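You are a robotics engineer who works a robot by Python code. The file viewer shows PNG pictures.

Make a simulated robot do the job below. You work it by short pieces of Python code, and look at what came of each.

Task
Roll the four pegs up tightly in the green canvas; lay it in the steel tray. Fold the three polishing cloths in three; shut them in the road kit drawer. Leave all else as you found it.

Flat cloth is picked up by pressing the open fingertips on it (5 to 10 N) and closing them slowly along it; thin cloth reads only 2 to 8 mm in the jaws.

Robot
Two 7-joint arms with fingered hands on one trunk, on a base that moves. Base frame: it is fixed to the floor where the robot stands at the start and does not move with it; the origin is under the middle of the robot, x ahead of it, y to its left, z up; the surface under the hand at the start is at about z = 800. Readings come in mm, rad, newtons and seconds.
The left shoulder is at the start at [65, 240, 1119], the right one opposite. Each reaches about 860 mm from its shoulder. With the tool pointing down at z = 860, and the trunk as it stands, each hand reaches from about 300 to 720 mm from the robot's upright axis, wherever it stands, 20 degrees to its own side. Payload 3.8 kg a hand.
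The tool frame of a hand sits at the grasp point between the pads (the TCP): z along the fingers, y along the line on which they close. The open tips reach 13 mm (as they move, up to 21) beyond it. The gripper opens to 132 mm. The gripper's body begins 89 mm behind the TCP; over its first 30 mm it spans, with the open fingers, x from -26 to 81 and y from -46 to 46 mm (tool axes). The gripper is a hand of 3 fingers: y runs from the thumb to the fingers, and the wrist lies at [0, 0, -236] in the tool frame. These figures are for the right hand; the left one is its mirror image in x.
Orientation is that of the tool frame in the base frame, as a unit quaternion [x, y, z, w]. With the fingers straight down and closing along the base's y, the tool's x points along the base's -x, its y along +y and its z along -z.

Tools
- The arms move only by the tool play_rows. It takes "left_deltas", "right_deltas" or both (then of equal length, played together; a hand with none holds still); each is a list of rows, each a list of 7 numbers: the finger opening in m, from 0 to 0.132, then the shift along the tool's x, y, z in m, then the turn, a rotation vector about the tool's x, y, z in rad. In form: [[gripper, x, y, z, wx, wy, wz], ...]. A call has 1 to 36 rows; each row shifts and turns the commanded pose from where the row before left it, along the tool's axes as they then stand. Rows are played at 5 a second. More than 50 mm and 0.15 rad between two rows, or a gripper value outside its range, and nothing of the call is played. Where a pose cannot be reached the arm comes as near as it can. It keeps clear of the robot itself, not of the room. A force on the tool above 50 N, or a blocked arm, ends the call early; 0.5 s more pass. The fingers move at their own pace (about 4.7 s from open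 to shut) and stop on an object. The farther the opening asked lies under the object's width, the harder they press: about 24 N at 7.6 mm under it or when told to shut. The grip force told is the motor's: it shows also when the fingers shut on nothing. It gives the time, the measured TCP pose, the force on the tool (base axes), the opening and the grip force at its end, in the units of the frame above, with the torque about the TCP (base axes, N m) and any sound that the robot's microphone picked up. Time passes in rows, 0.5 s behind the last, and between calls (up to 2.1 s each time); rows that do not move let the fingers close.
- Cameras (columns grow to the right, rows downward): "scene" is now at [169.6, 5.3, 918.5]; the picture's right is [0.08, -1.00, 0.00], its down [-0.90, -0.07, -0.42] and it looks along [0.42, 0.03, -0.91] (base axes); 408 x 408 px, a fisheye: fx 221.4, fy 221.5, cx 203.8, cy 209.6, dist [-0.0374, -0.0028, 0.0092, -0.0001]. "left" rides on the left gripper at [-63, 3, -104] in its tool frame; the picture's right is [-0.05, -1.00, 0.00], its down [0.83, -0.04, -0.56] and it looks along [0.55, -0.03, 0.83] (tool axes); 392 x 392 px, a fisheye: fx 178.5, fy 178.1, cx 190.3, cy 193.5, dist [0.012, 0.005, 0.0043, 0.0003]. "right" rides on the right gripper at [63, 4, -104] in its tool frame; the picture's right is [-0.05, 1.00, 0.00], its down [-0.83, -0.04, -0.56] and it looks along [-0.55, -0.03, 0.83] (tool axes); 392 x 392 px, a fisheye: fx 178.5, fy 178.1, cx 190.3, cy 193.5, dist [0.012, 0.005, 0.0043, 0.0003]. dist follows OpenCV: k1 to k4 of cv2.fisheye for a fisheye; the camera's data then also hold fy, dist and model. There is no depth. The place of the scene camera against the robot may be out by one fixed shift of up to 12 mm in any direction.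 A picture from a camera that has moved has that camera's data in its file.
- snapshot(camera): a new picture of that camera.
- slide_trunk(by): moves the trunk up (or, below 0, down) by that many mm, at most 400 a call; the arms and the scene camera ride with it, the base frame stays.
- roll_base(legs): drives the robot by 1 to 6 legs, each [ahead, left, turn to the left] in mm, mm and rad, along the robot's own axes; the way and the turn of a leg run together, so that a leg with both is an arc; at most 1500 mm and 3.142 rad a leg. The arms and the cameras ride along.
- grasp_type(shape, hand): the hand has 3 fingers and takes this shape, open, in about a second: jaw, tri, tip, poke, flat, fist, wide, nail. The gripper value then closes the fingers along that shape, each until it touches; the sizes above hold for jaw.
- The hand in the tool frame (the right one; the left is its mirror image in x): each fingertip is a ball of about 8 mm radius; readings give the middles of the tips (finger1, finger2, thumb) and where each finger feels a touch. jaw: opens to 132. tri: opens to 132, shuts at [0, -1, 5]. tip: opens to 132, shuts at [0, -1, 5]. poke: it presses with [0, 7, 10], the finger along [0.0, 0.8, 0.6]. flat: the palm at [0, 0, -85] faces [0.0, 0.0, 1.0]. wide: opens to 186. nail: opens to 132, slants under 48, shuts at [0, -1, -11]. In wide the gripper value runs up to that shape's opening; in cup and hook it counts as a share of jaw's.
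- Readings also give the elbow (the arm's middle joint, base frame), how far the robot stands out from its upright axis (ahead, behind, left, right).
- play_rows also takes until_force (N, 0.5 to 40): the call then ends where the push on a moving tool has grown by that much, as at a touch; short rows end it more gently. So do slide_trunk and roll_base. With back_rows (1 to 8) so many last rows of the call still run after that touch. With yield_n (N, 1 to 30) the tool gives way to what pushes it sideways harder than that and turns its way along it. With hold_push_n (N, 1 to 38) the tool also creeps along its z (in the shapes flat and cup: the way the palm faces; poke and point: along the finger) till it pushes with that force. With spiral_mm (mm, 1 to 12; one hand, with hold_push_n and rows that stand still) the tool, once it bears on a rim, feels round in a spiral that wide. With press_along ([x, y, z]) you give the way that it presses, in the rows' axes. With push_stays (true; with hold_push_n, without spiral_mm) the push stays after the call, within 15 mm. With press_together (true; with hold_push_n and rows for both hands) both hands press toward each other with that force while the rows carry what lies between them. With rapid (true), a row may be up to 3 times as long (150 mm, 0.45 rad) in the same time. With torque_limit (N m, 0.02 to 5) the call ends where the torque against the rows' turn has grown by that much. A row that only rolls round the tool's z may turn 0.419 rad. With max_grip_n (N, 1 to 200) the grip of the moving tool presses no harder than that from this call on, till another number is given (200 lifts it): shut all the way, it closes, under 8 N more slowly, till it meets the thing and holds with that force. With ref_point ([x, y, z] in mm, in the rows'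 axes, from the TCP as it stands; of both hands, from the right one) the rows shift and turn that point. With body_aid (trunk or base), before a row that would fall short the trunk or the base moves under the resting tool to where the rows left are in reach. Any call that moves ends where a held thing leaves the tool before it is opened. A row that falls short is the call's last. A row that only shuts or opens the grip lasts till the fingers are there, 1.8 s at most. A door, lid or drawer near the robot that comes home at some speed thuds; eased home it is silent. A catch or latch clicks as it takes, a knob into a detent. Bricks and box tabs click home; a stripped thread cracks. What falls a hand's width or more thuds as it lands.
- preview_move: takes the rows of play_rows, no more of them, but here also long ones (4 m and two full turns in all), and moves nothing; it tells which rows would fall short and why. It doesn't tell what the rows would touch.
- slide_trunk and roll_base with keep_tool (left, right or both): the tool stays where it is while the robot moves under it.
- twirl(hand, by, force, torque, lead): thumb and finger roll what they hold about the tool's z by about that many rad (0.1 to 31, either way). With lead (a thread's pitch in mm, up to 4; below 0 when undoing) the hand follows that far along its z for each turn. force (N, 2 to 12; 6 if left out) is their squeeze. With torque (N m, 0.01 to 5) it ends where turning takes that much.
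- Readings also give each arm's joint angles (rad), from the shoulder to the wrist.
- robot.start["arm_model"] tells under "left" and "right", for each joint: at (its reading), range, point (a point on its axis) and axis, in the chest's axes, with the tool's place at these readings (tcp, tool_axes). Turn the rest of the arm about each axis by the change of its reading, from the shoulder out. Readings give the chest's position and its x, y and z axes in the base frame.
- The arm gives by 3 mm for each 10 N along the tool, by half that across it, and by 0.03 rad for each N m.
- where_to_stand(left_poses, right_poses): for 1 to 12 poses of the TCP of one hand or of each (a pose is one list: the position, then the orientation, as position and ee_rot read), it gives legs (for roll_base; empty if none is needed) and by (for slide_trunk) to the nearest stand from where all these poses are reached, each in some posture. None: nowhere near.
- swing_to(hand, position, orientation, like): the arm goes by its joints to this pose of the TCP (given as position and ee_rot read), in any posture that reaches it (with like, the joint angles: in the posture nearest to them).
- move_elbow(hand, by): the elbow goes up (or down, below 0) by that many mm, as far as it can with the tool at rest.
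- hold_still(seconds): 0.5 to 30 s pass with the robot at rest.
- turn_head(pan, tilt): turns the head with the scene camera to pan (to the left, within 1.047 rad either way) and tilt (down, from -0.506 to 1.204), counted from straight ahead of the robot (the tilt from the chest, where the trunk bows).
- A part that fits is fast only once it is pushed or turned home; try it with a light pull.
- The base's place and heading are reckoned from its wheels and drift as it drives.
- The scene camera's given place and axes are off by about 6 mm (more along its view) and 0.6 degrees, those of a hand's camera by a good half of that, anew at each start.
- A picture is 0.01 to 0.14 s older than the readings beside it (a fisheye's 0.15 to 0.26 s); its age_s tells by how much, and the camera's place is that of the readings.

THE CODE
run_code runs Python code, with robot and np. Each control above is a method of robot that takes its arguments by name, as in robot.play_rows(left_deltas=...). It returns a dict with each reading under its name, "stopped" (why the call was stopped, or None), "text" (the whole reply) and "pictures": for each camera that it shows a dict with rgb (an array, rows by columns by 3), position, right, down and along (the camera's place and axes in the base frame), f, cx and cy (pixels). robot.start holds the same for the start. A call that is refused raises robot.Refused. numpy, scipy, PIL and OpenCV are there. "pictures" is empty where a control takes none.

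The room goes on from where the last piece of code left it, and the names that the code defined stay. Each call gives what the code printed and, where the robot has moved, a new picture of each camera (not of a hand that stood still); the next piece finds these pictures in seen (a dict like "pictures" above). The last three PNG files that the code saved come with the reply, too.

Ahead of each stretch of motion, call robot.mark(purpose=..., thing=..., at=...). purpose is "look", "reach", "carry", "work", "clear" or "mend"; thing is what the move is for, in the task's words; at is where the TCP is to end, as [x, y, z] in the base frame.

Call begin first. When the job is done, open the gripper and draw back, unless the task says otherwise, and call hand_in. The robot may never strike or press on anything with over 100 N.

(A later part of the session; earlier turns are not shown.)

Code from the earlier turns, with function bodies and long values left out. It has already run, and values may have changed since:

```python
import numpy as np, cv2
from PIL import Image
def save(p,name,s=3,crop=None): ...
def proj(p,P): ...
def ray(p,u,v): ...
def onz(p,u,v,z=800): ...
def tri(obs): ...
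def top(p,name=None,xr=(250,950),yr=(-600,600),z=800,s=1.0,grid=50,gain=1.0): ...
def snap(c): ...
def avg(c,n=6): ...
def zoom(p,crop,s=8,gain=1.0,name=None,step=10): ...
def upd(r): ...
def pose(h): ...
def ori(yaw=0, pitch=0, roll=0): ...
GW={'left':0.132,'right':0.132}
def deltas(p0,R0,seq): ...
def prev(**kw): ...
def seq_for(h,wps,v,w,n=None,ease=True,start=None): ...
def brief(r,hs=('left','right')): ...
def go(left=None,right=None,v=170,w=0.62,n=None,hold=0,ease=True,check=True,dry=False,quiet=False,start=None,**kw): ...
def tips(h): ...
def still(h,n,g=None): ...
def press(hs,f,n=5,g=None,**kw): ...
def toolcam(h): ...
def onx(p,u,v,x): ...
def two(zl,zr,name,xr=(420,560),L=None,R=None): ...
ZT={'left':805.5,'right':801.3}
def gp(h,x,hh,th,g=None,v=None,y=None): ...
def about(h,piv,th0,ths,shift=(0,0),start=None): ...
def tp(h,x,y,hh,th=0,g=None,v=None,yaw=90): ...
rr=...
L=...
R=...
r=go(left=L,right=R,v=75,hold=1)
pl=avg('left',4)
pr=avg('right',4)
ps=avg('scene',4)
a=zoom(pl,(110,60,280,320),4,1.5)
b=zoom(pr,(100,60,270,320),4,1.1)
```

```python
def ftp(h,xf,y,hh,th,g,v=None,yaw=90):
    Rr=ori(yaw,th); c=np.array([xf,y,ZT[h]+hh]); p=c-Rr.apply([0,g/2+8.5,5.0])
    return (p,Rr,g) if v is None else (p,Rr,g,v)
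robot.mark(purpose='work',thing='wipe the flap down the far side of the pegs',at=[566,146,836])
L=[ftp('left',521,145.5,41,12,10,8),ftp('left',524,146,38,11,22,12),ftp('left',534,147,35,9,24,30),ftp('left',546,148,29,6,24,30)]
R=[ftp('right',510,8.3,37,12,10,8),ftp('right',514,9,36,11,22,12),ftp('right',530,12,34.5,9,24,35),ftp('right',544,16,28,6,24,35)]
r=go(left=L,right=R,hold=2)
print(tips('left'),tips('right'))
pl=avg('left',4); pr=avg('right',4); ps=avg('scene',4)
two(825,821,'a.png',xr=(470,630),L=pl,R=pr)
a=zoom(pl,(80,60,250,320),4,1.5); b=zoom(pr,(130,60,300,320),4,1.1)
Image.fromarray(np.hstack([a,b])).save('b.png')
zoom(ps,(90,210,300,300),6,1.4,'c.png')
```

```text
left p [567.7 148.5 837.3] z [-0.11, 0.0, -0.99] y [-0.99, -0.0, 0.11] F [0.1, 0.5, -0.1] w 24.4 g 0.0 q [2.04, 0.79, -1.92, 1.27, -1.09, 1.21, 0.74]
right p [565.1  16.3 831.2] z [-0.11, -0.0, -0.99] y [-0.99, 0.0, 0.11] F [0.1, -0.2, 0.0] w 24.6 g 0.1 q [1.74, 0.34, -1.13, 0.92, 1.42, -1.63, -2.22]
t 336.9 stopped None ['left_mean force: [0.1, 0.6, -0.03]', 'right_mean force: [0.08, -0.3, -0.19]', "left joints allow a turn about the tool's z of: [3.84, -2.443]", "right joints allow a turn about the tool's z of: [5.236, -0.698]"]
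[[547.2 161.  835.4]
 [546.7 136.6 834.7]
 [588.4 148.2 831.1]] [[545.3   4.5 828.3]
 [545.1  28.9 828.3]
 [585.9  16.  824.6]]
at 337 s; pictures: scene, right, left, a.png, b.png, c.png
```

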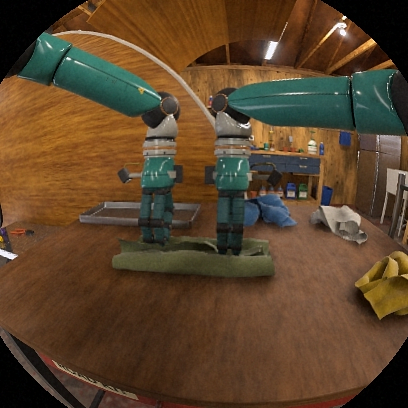

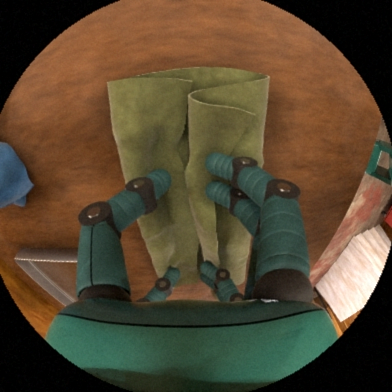

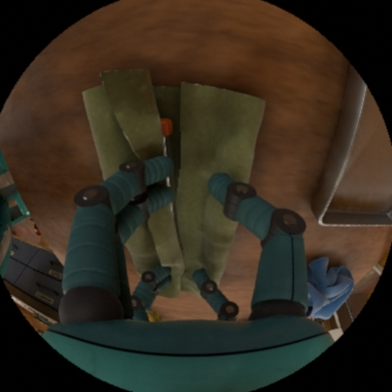

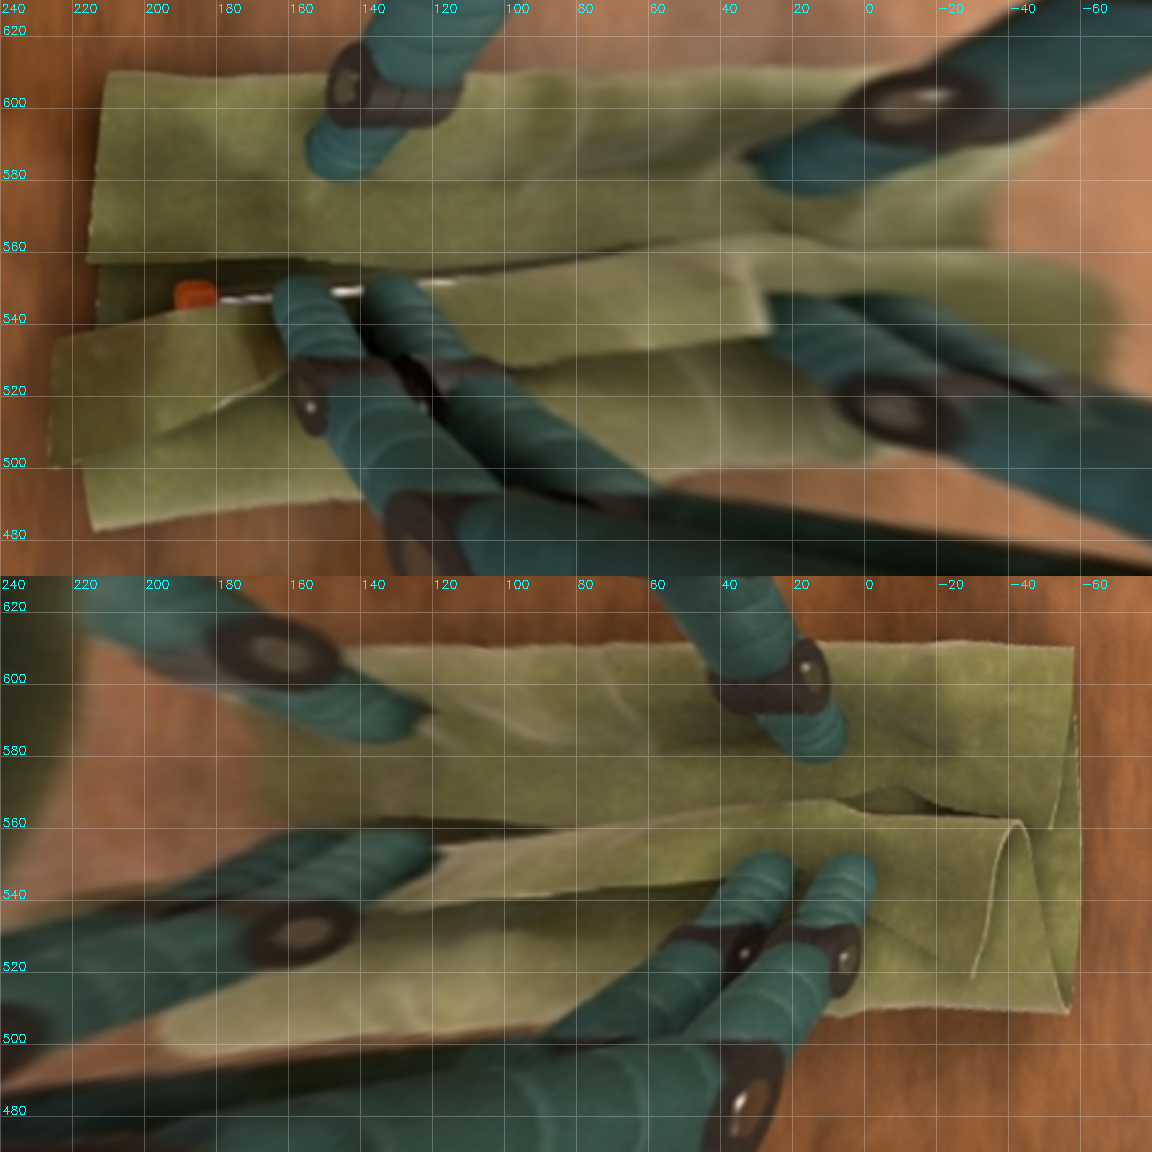

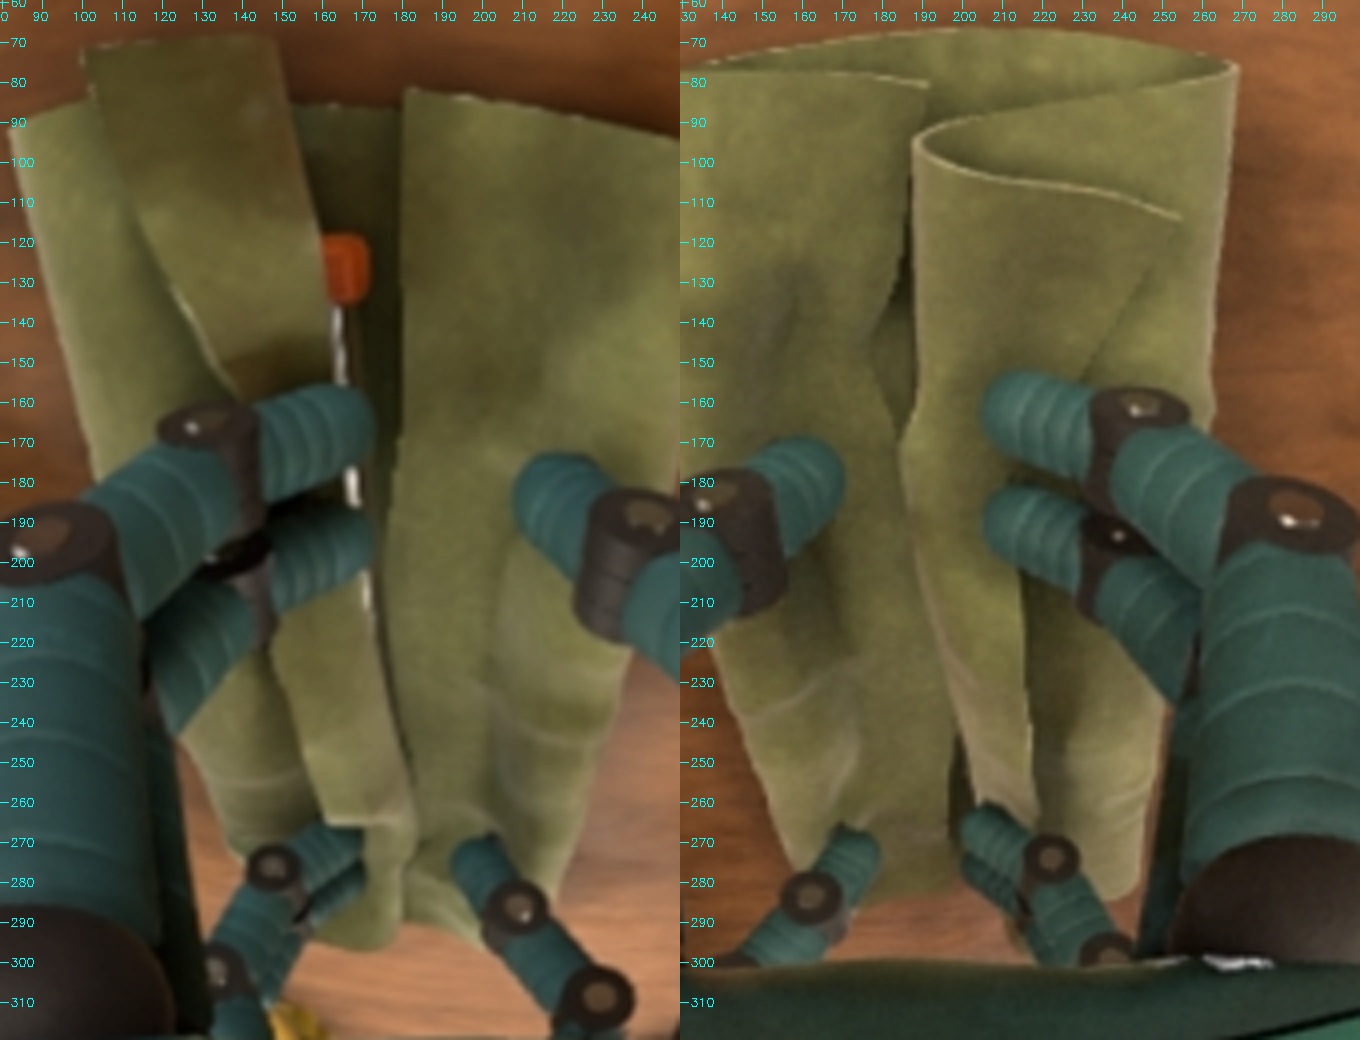

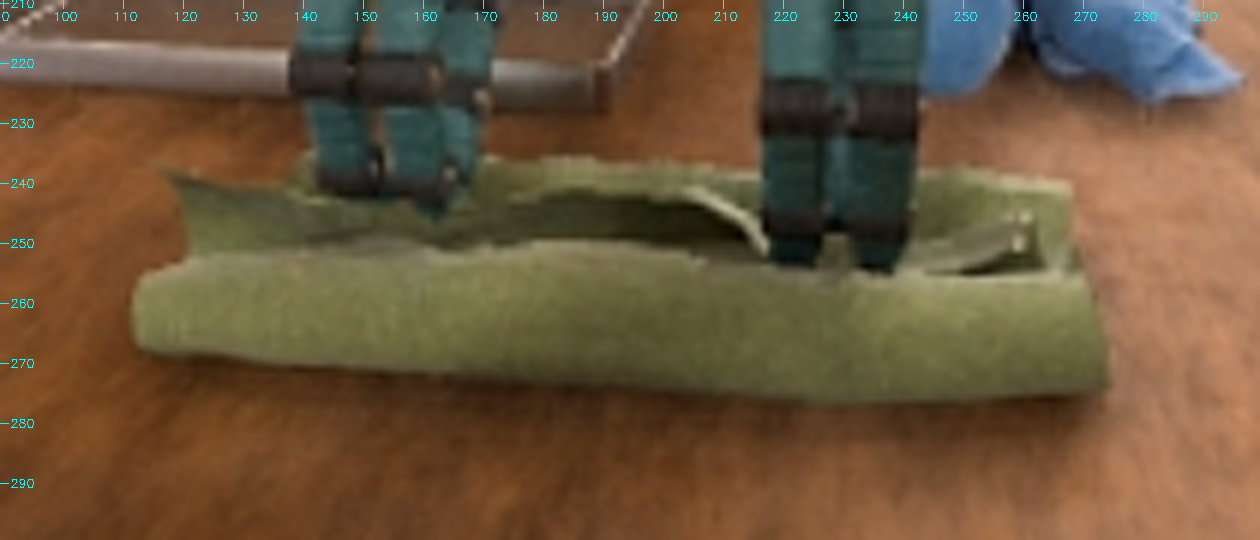

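```python
robot.mark(purpose='look',thing='the pegs inside the canvas',at=[535,-125,835])
r=go(right=[([567,14,858],ori(90,3),40,60),([552,-60,860],ori(90,0),60),([535,-125,834],ori(90,0),60)],v=120,hold=1)
pl=avg('left',4); pr=avg('right',8); ps=avg('scene',4)
zoom(pr,(140,140,250,260),9,1.3,'b.png')
zoom(ps,(90,210,300,300),6,1.4,'c.png')
```

```text
right p [ 534.9 -125.4  834.6] z [0.0, -0.0, -1.0] y [-1.0, -0.0, -0.0] F [0.2, -0.3, -0.1] w 59.1 g 0.0 q [1.55, 0.83, -1.1, 1.56, 1.39, -1.6, -2.1]
t 339.9 stopped None ["right joints allow a turn about the tool's z of: [5.236, -0.873]"]
at 340 s; pictures: scene, right, b.png, c.png
```

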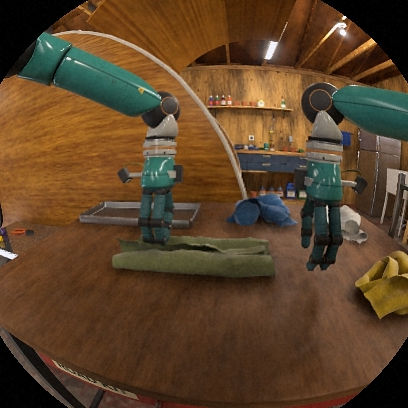

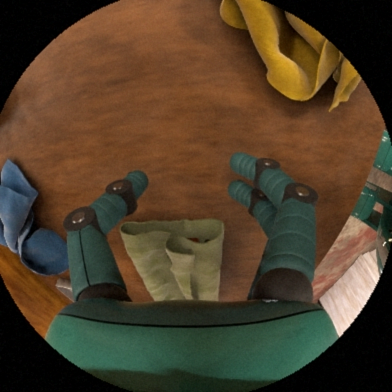

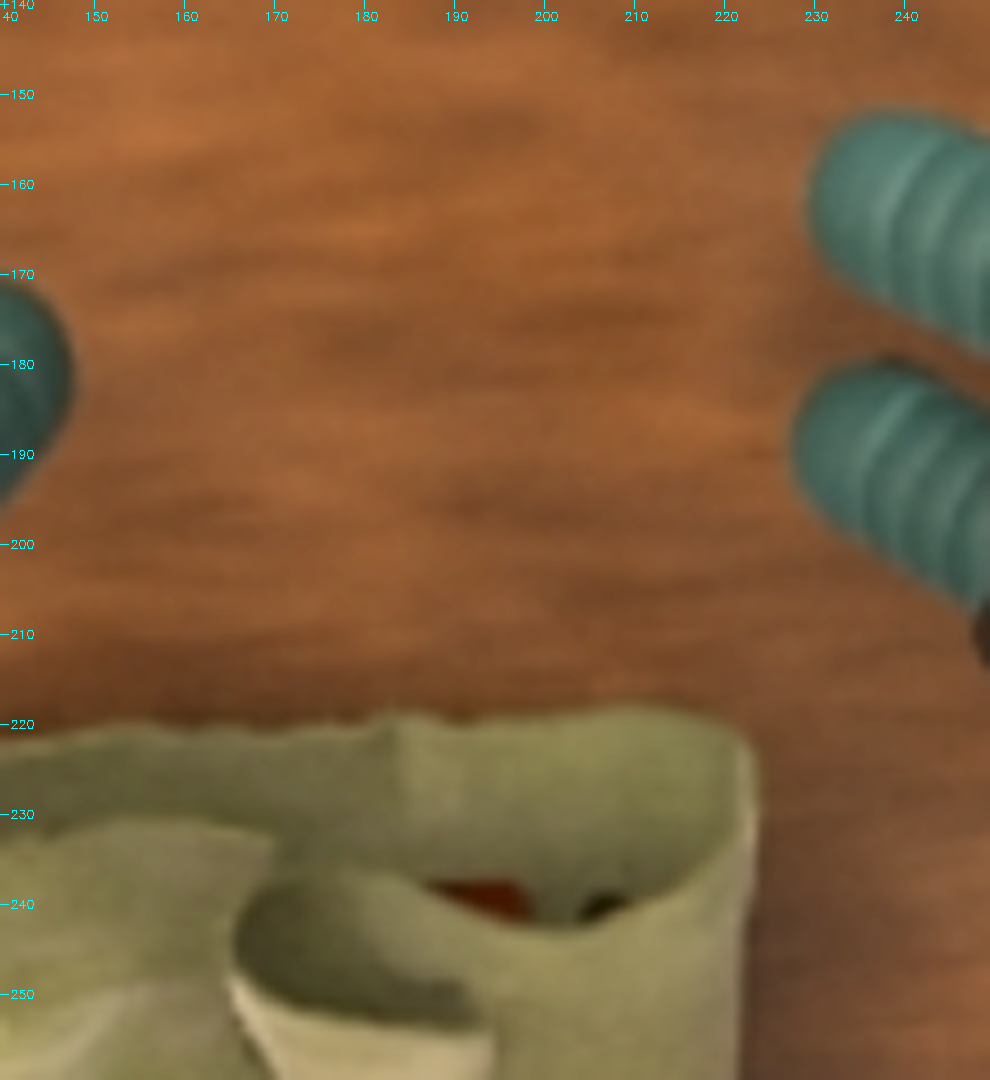

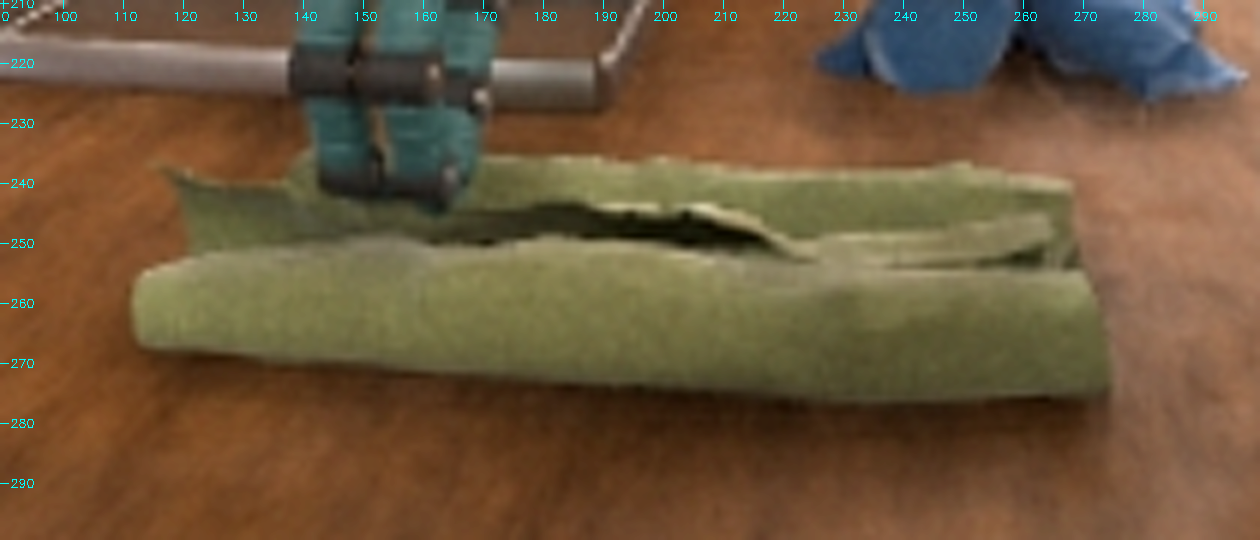

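```python
for nm,u,v in [('head L',186,237.5),('head R',198,238),('tip',206,239.5),('edge',210,218),('edge',170,221)]:
    print(nm,np.round(onz(pr,u,v,803),1))
def ony(p,u,v,y):
    d=ray(p,u,v); return p['position']+d*(y-p['position'][1])/d[1]
for nm,u,v,y in [('near',223,228,-53),('crest',205,243,-48),('valley',178,236.5,-44),('fold',165,244,-40),('hem',194,254,-32)]:
    print(nm,np.round(ony(pr,u,v,y),1))
zoom(pr,(110,205,240,305),9,1.4,'b.png')
top(pl,'a.png',xr=(470,620),yr=(60,240),z=815,s=6,grid=20,gain=1.8)
for X in [(524,80,826),(511,80,826),(553,80,816),(498,80,803)]: print(X,proj(ps,np.array(X,float))[0])
```

```text
head L [544.8 -41.1 803. ]
head R [531.6 -39.6 803. ]
tip [522.7 -36.4 803. ]
edge [518.8 -68.8 803. ]
edge [559.4 -66.8 803. ]
near [504.4 -53.  802.5]
crest [524.7 -48.  817.9]
valley [553.4 -44.  803.8]
fold [567.7 -40.  811. ]
hem [536.5 -32.  819.5]
(524, 80, 826) [194.4 253.8]
(511, 80, 826) [192.8 257.6]
(553, 80, 816) [197.5 251. ]
(498, 80, 803) [191.5 274. ]
at 340 s; pictures: b.png, a.png
```

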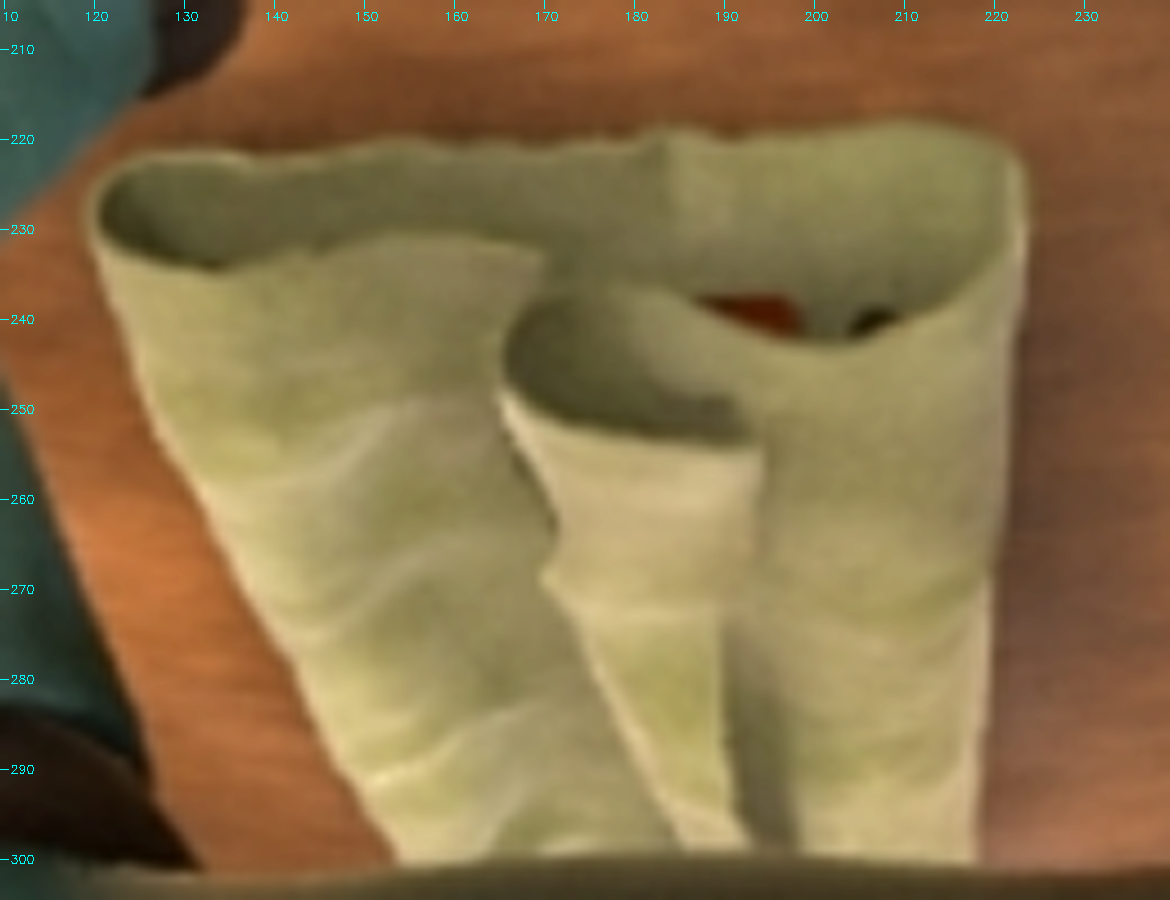

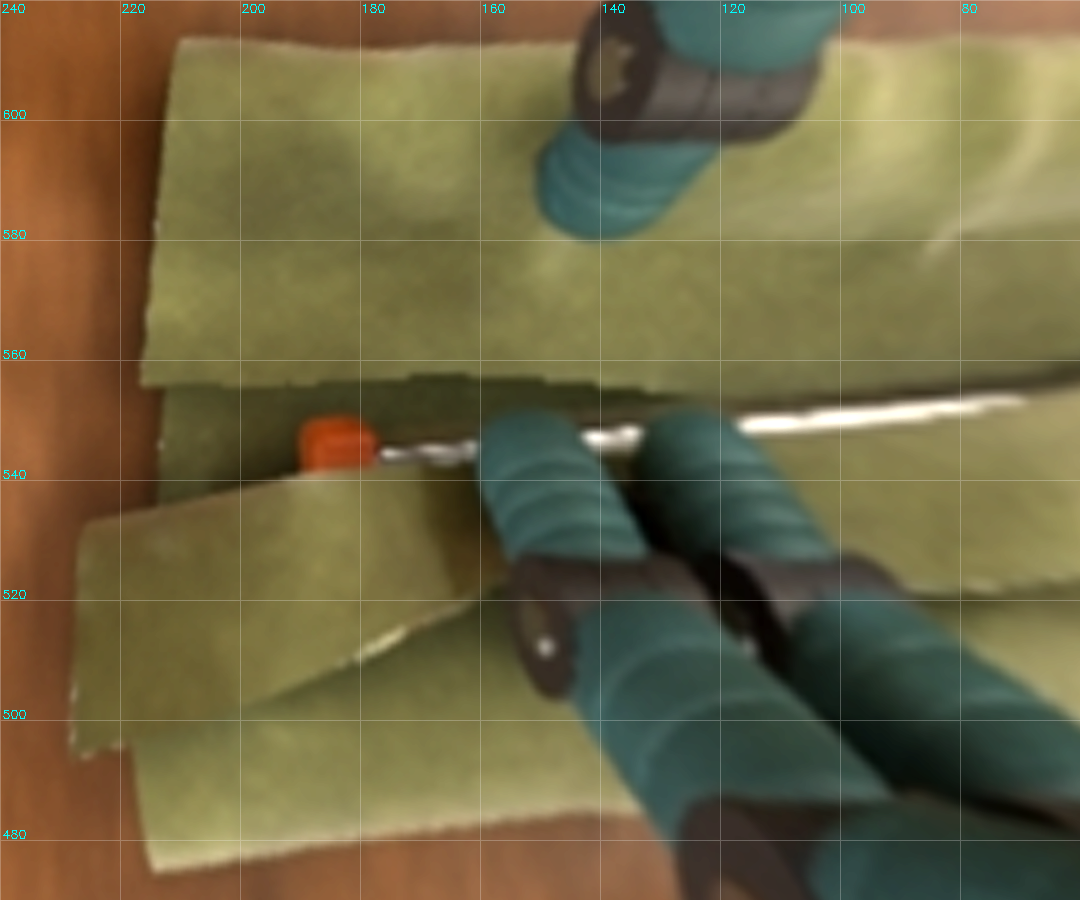

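```python
robot.mark(purpose='work',thing='flip the folded-back hem of the flap forward',at=[612,88,845])
L=[ftp('left',548,148,56,0,24,70),ftp('left',512,100,58,-15,24,110),ftp('left',505,88,41,-15,24,60),ftp('left',530,88,39.5,-15,24,45),ftp('left',560,88,35,-15,24,45),ftp('left',592,88,27,-15,24,45)]
r=go(left=L,hold=2)
print(tips('left'))
pl=avg('left',4); pr=avg('right',6); ps=avg('scene',4)
zoom(pr,(110,205,240,305),9,1.4,'b.png')
top(pl,'a.png',xr=(470,640),yr=(-70,240),z=818,s=3.8,grid=20,gain=1.6)
zoom(ps,(90,210,300,300),6,1.4,'c.png')
```

```text
left p [610.6  88.1 842. ] z [0.26, -0.0, -0.97] y [-0.97, 0.0, -0.26] F [0.1, -0.9, 0.1] w 24.4 g 0.1 q [2.14, 0.72, -2.0, 1.44, -1.43, 0.91, 1.13]
t 344.5 stopped None ['left_mean force: [0.15, -0.81, 0.1]', 'right_mean force: [0.23, -0.41, -0.17]', "left joints allow a turn about the tool's z of: [4.014, -1.92]"]
[[592.2 100.6 832.7]
 [591.9  76.2 832. ]
 [632.2  87.8 843.8]]
at 345 s; pictures: scene, left, b.png, a.png, c.png
```

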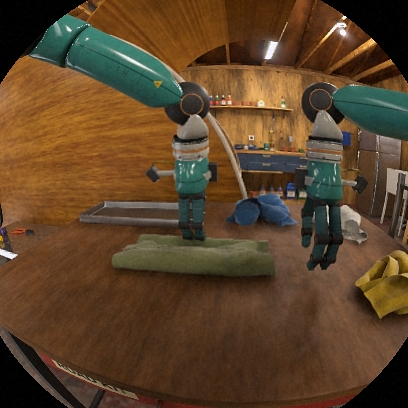

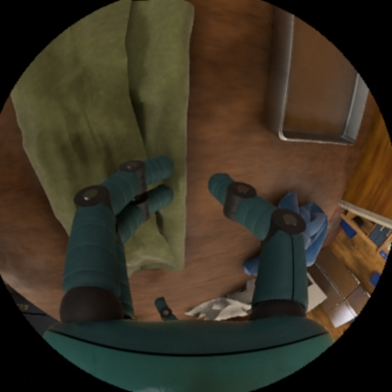

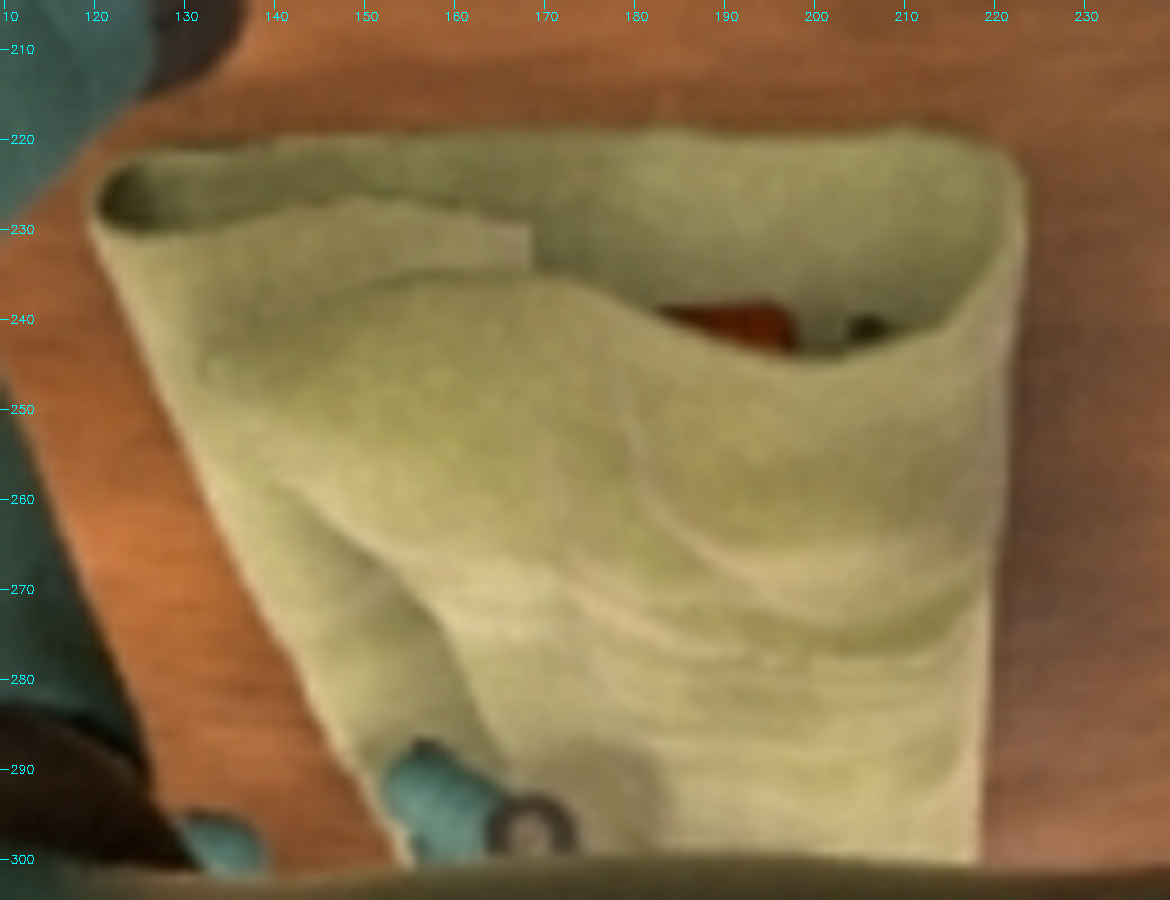

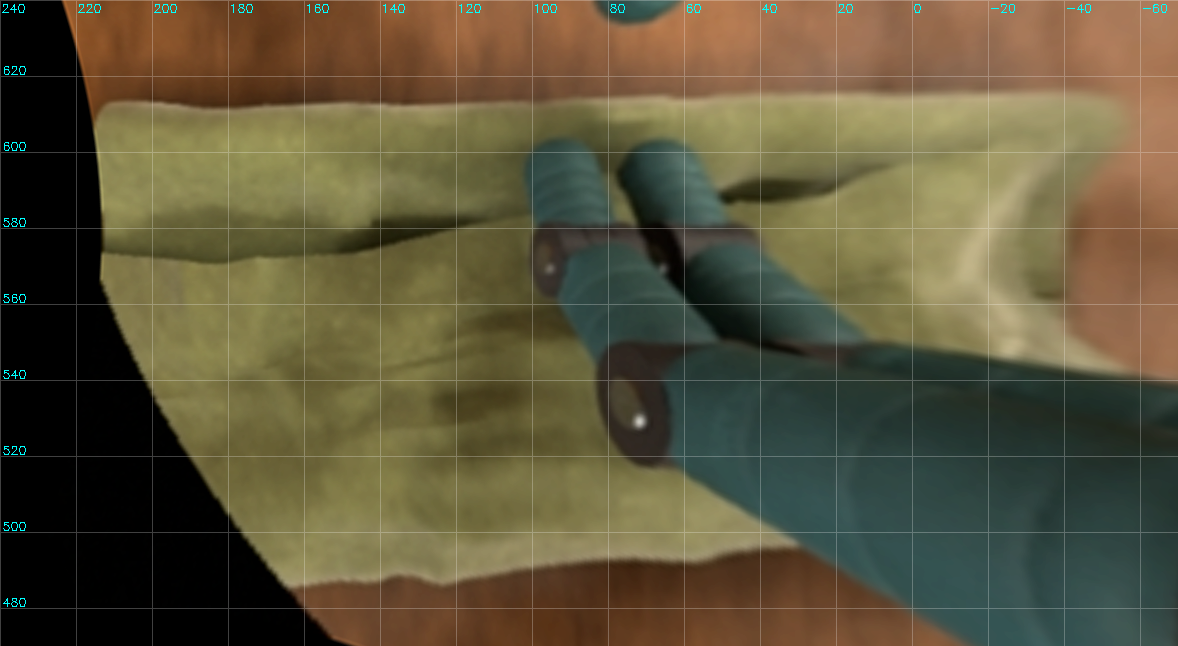

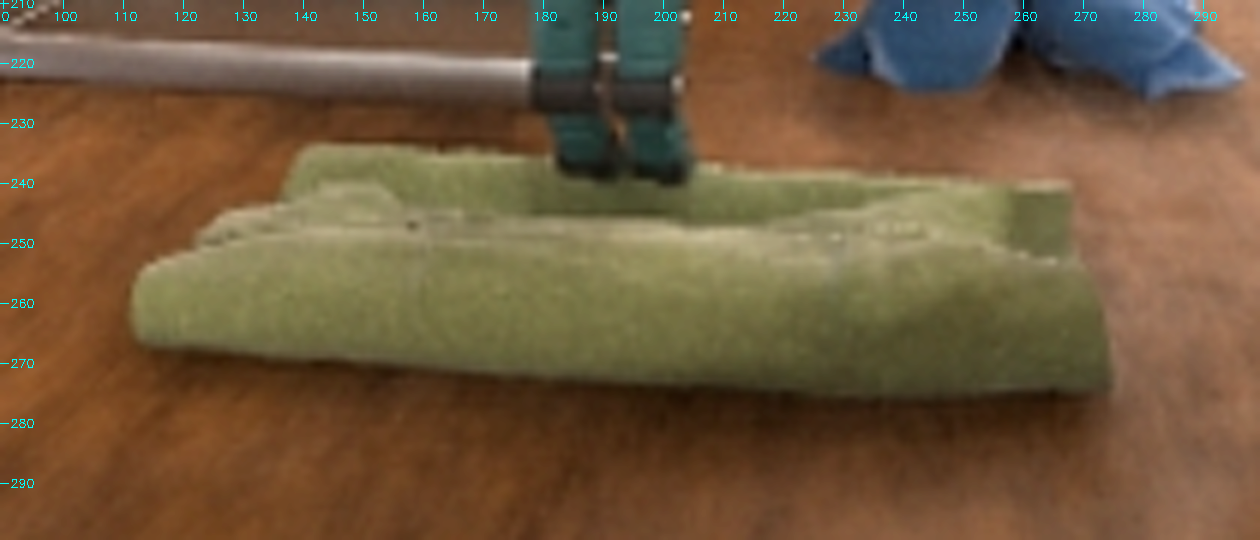

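```python
top(pr,'a.png',xr=(430,680),yr=(-330,-30),z=815,s=3,grid=20,gain=1.1)
Rk=ori(90,0,40)
print(Rk.apply([0,0,1]),Rk.apply([63,4,-104]),Rk.apply([81,0,-89]),Rk.apply([81,0,-130]))
go(right=[([545,-84,840],Rk,75)],dry=True)
```

```text
[-0.   0.6 -0.8] [  -4.  -115.1   39.2] [  -0.  -119.3   16.1] [  -0.  -145.6   47.5]
PREVIEW n=8: every row is in reach
at 345 s; pictures: scene, a.png
```

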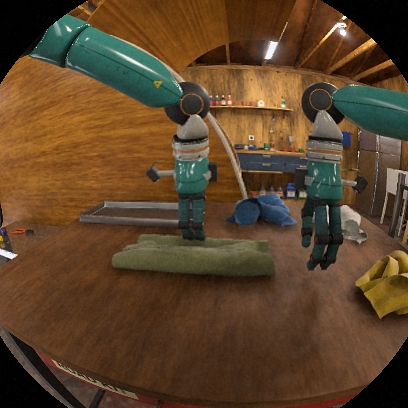

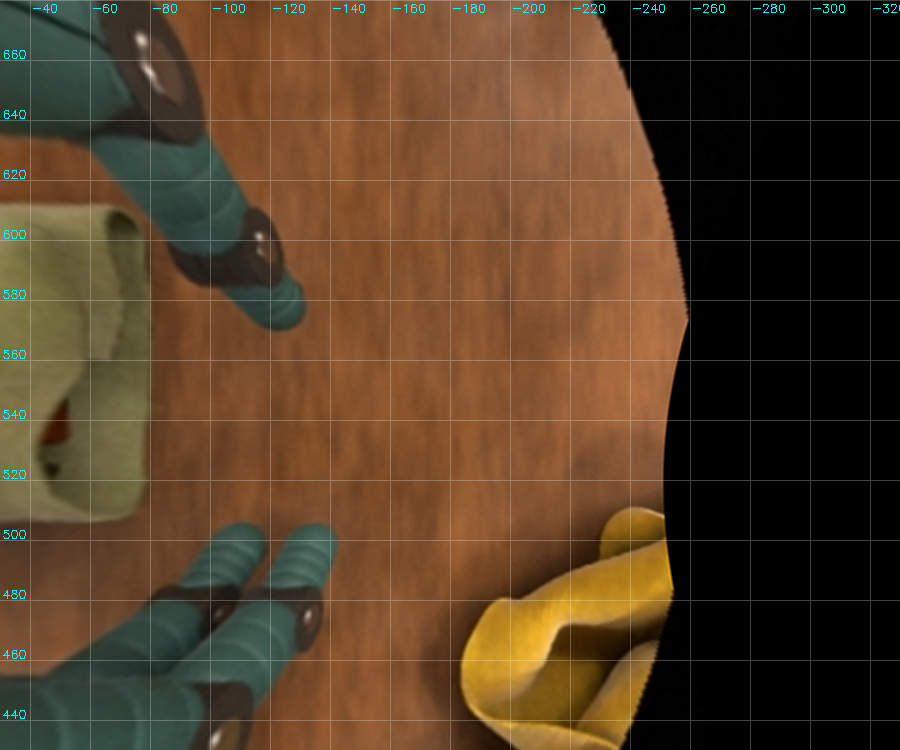

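```python
robot.mark(purpose='look',thing='the pegs inside the canvas',at=[542,-88,830])
r=go(right=[([542,-88,830],ori(90,0,46),72)],hold=1)
pr=avg('right',8)
print(pr['position'])
zoom(pr,(125,140,255,230),9,1.8,'b.png')
```

```text
right p [541.9 -88.3 829.4] z [-0.0, 0.72, -0.7] y [-1.0, -0.0, 0.0] F [-0.3, -0.6, -0.5] w 70.6 g 0.1 q [1.15, 0.91, -0.74, 1.5, 1.8, -1.14, -2.59]
t 346.6 stopped None ["right joints allow a turn about the tool's z of: [6.109, -0.349]"]
[ 539.3 -206.9  855.2]
at 347 s; pictures: scene, right, b.png
```

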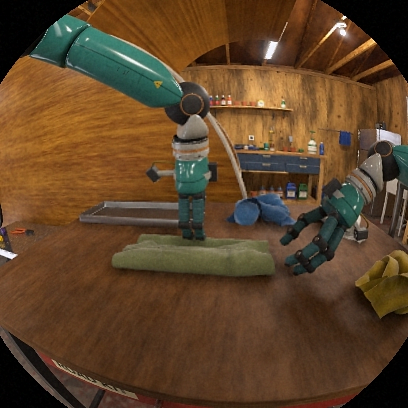

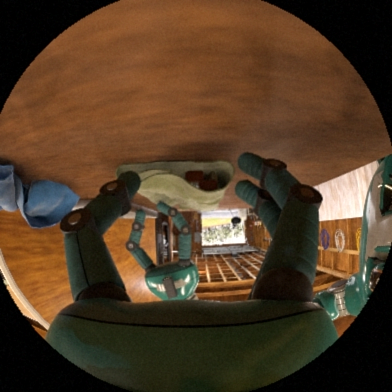

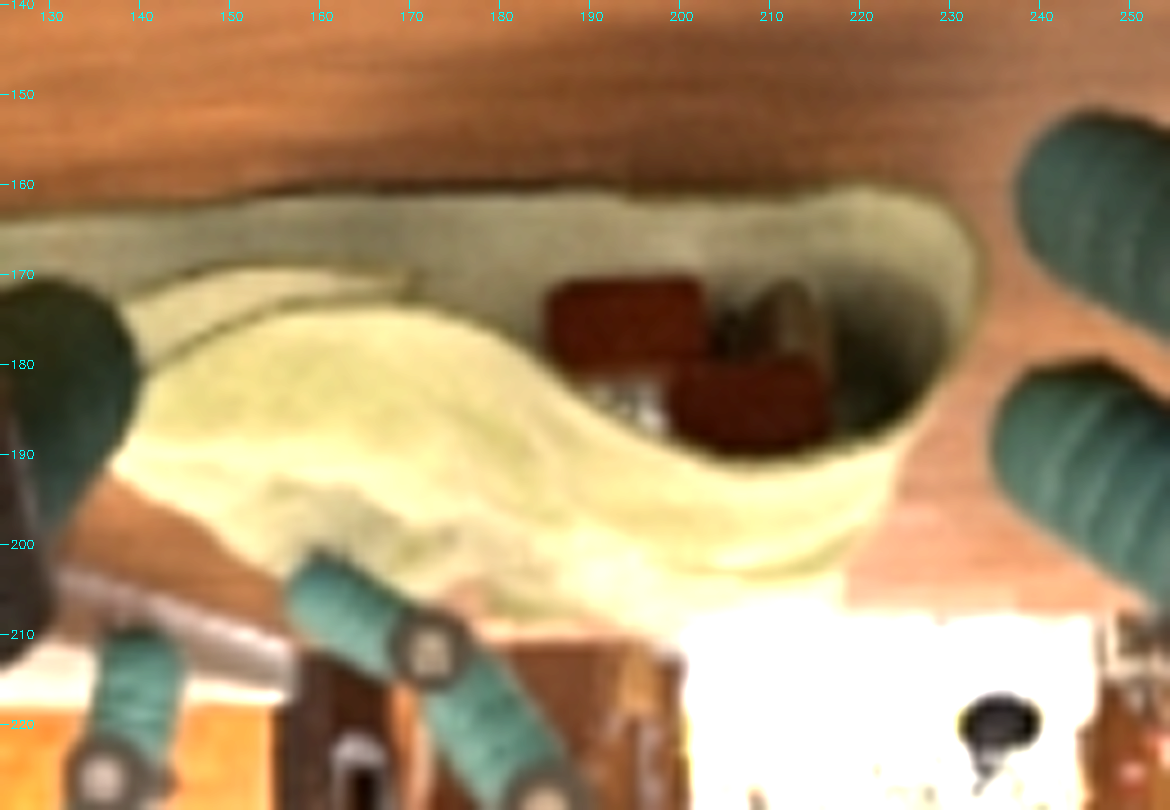

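```python
def ttp(h,xt,y,hh,th,g,v=None,yaw=90):
    Rr=ori(yaw,th); c=np.array([xt,y,ZT[h]+hh]); p=c-Rr.apply([0,-(g/2+8.5),4.3])
    return (p,Rr,g) if v is None else (p,Rr,g,v)
robot.mark(purpose='reach',thing='the edge of the inner flap',at=[533,150,850])
L=[([604,110,872],ori(90,-5),80),ttp('left',582,150,52,12,80),ttp('left',578,150,34,12,80,40)]
R=[([542,-75,862],ori(90,4,28),80),ttp('right',592,10,54,12,80),ttp('right',592,22,34,12,80,40)]
r=go(left=L,right=R,v=110,hold=1)
print(tips('left'),tips('right'))
pl=avg('left',4); pr=avg('right',4); ps=avg('scene',3)
two(820,816,'a.png',xr=(470,630),L=pl,R=pr)
zoom(ps,(90,210,300,300),6,1.4,'c.png')
```

```text
left p [531.4 149.3 854.3] z [-0.21, 0.0, -0.98] y [-0.98, -0.0, 0.21] F [0.0, 0.8, -0.3] w 78.4 g 0.0 q [2.06, 0.84, -1.91, 1.36, -1.04, 1.28, 0.76]
right p [545.8  21.9 849.5] z [-0.2, 0.0, -0.98] y [-0.98, 0.0, 0.2] F [0.4, -0.7, -0.3] w 79.0 g 0.1 q [1.78, 0.33, -1.17, 0.88, 1.54, -1.69, -2.22]
t 349.4 stopped None ["left joints allow a turn about the tool's z of: [3.84, -2.443]", "right joints allow a turn about the tool's z of: [5.236, -0.698]"]
[[483.3 161.8 859. ]
 [483.2 136.8 858.9]
 [578.9 149.3 840.3]] [[497.8   9.5 854.5]
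 [498.4  33.9 854.4]
 [592.2  21.3 835.9]]
at 349 s; pictures: scene, right, left, a.png, c.png
```

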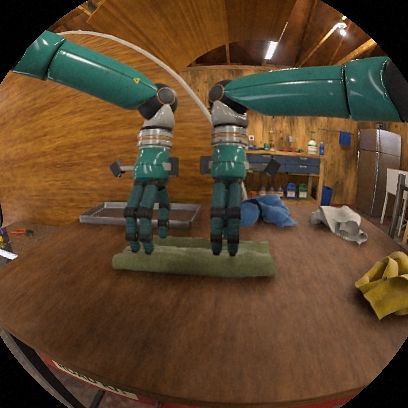

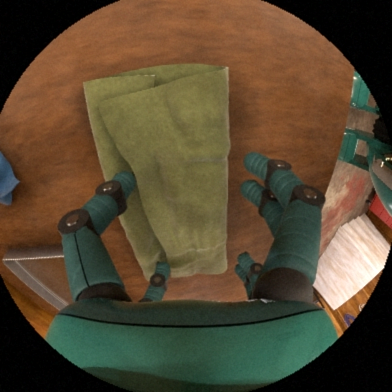

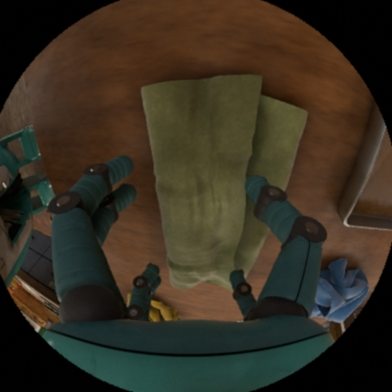

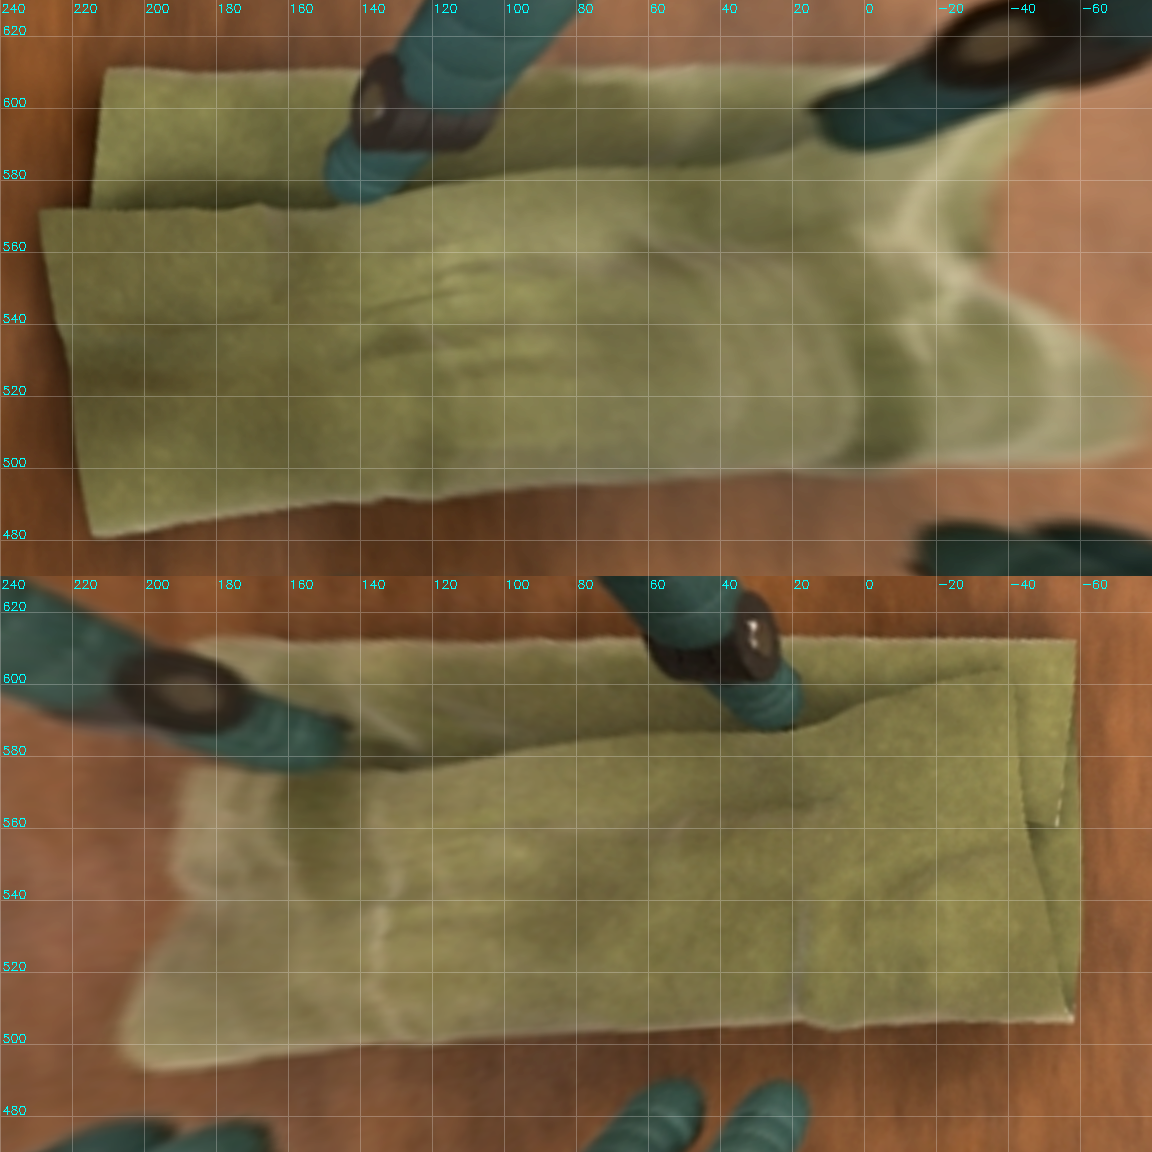

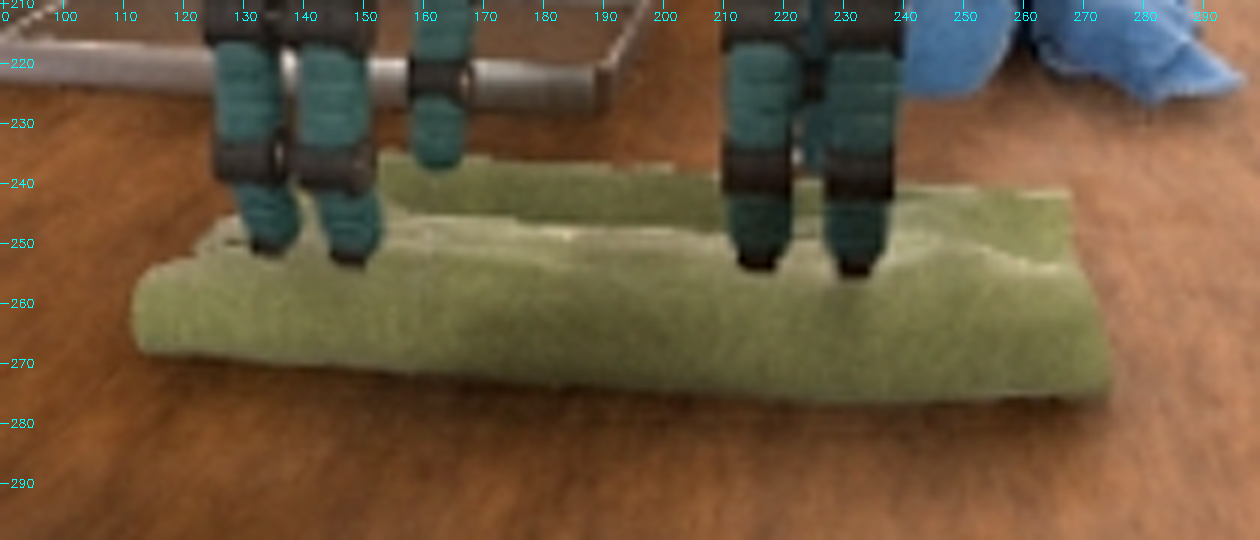

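```python
robot.mark(purpose='work',thing='tighten the first turn of the canvas round the pegs',at=[495,150,833])
L=[ttp('left',573,150,19,12,80,30),ttp('left',561,150,14,12,80,25),ttp('left',542,150,13.6,12,80,25)]
R=[ttp('right',587,22,18,12,80,30),ttp('right',570,22,13,12,80,35),ttp('right',543,22,12.5,12,80,35)]
r=go(left=L,right=R,hold=2)
print(tips('left'),tips('right'))
pl=avg('left',4); pr=avg('right',4); ps=avg('scene',3)
two(820,816,'a.png',xr=(460,620),L=pl,R=pr)
zoom(ps,(90,210,300,300),6,1.4,'c.png')
```

```text
left p [495.8 150.9 833.4] z [-0.21, 0.0, -0.98] y [-0.98, -0.0, 0.21] F [0.3, 0.8, 0.1] w 80.6 g 0.0 q [2.06, 0.89, -1.93, 1.54, -1.09, 1.19, 0.87]
right p [496.7  21.8 828.5] z [-0.21, -0.0, -0.98] y [-0.98, -0.01, 0.21] F [0.7, -0.4, -0.4] w 80.1 g 0.0 q [1.7, 0.42, -1.19, 1.19, 1.55, -1.66, -2.03]
t 352.7 stopped None ['left_mean force: [0.44, 0.67, 0.06]', 'right_mean force: [1.11, -0.43, -0.4]', "left joints allow a turn about the tool's z of: [3.84, -2.443]", "right joints allow a turn about the tool's z of: [5.061, -0.873]"]
[[447.7 163.4 838. ]
 [447.6 138.4 838. ]
 [543.7 151.2 818.3]] [[448.8   8.9 833.9]
 [449.1  33.3 833.7]
 [543.   21.7 814.5]]
at 353 s; pictures: scene, right, left, a.png, c.png
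```

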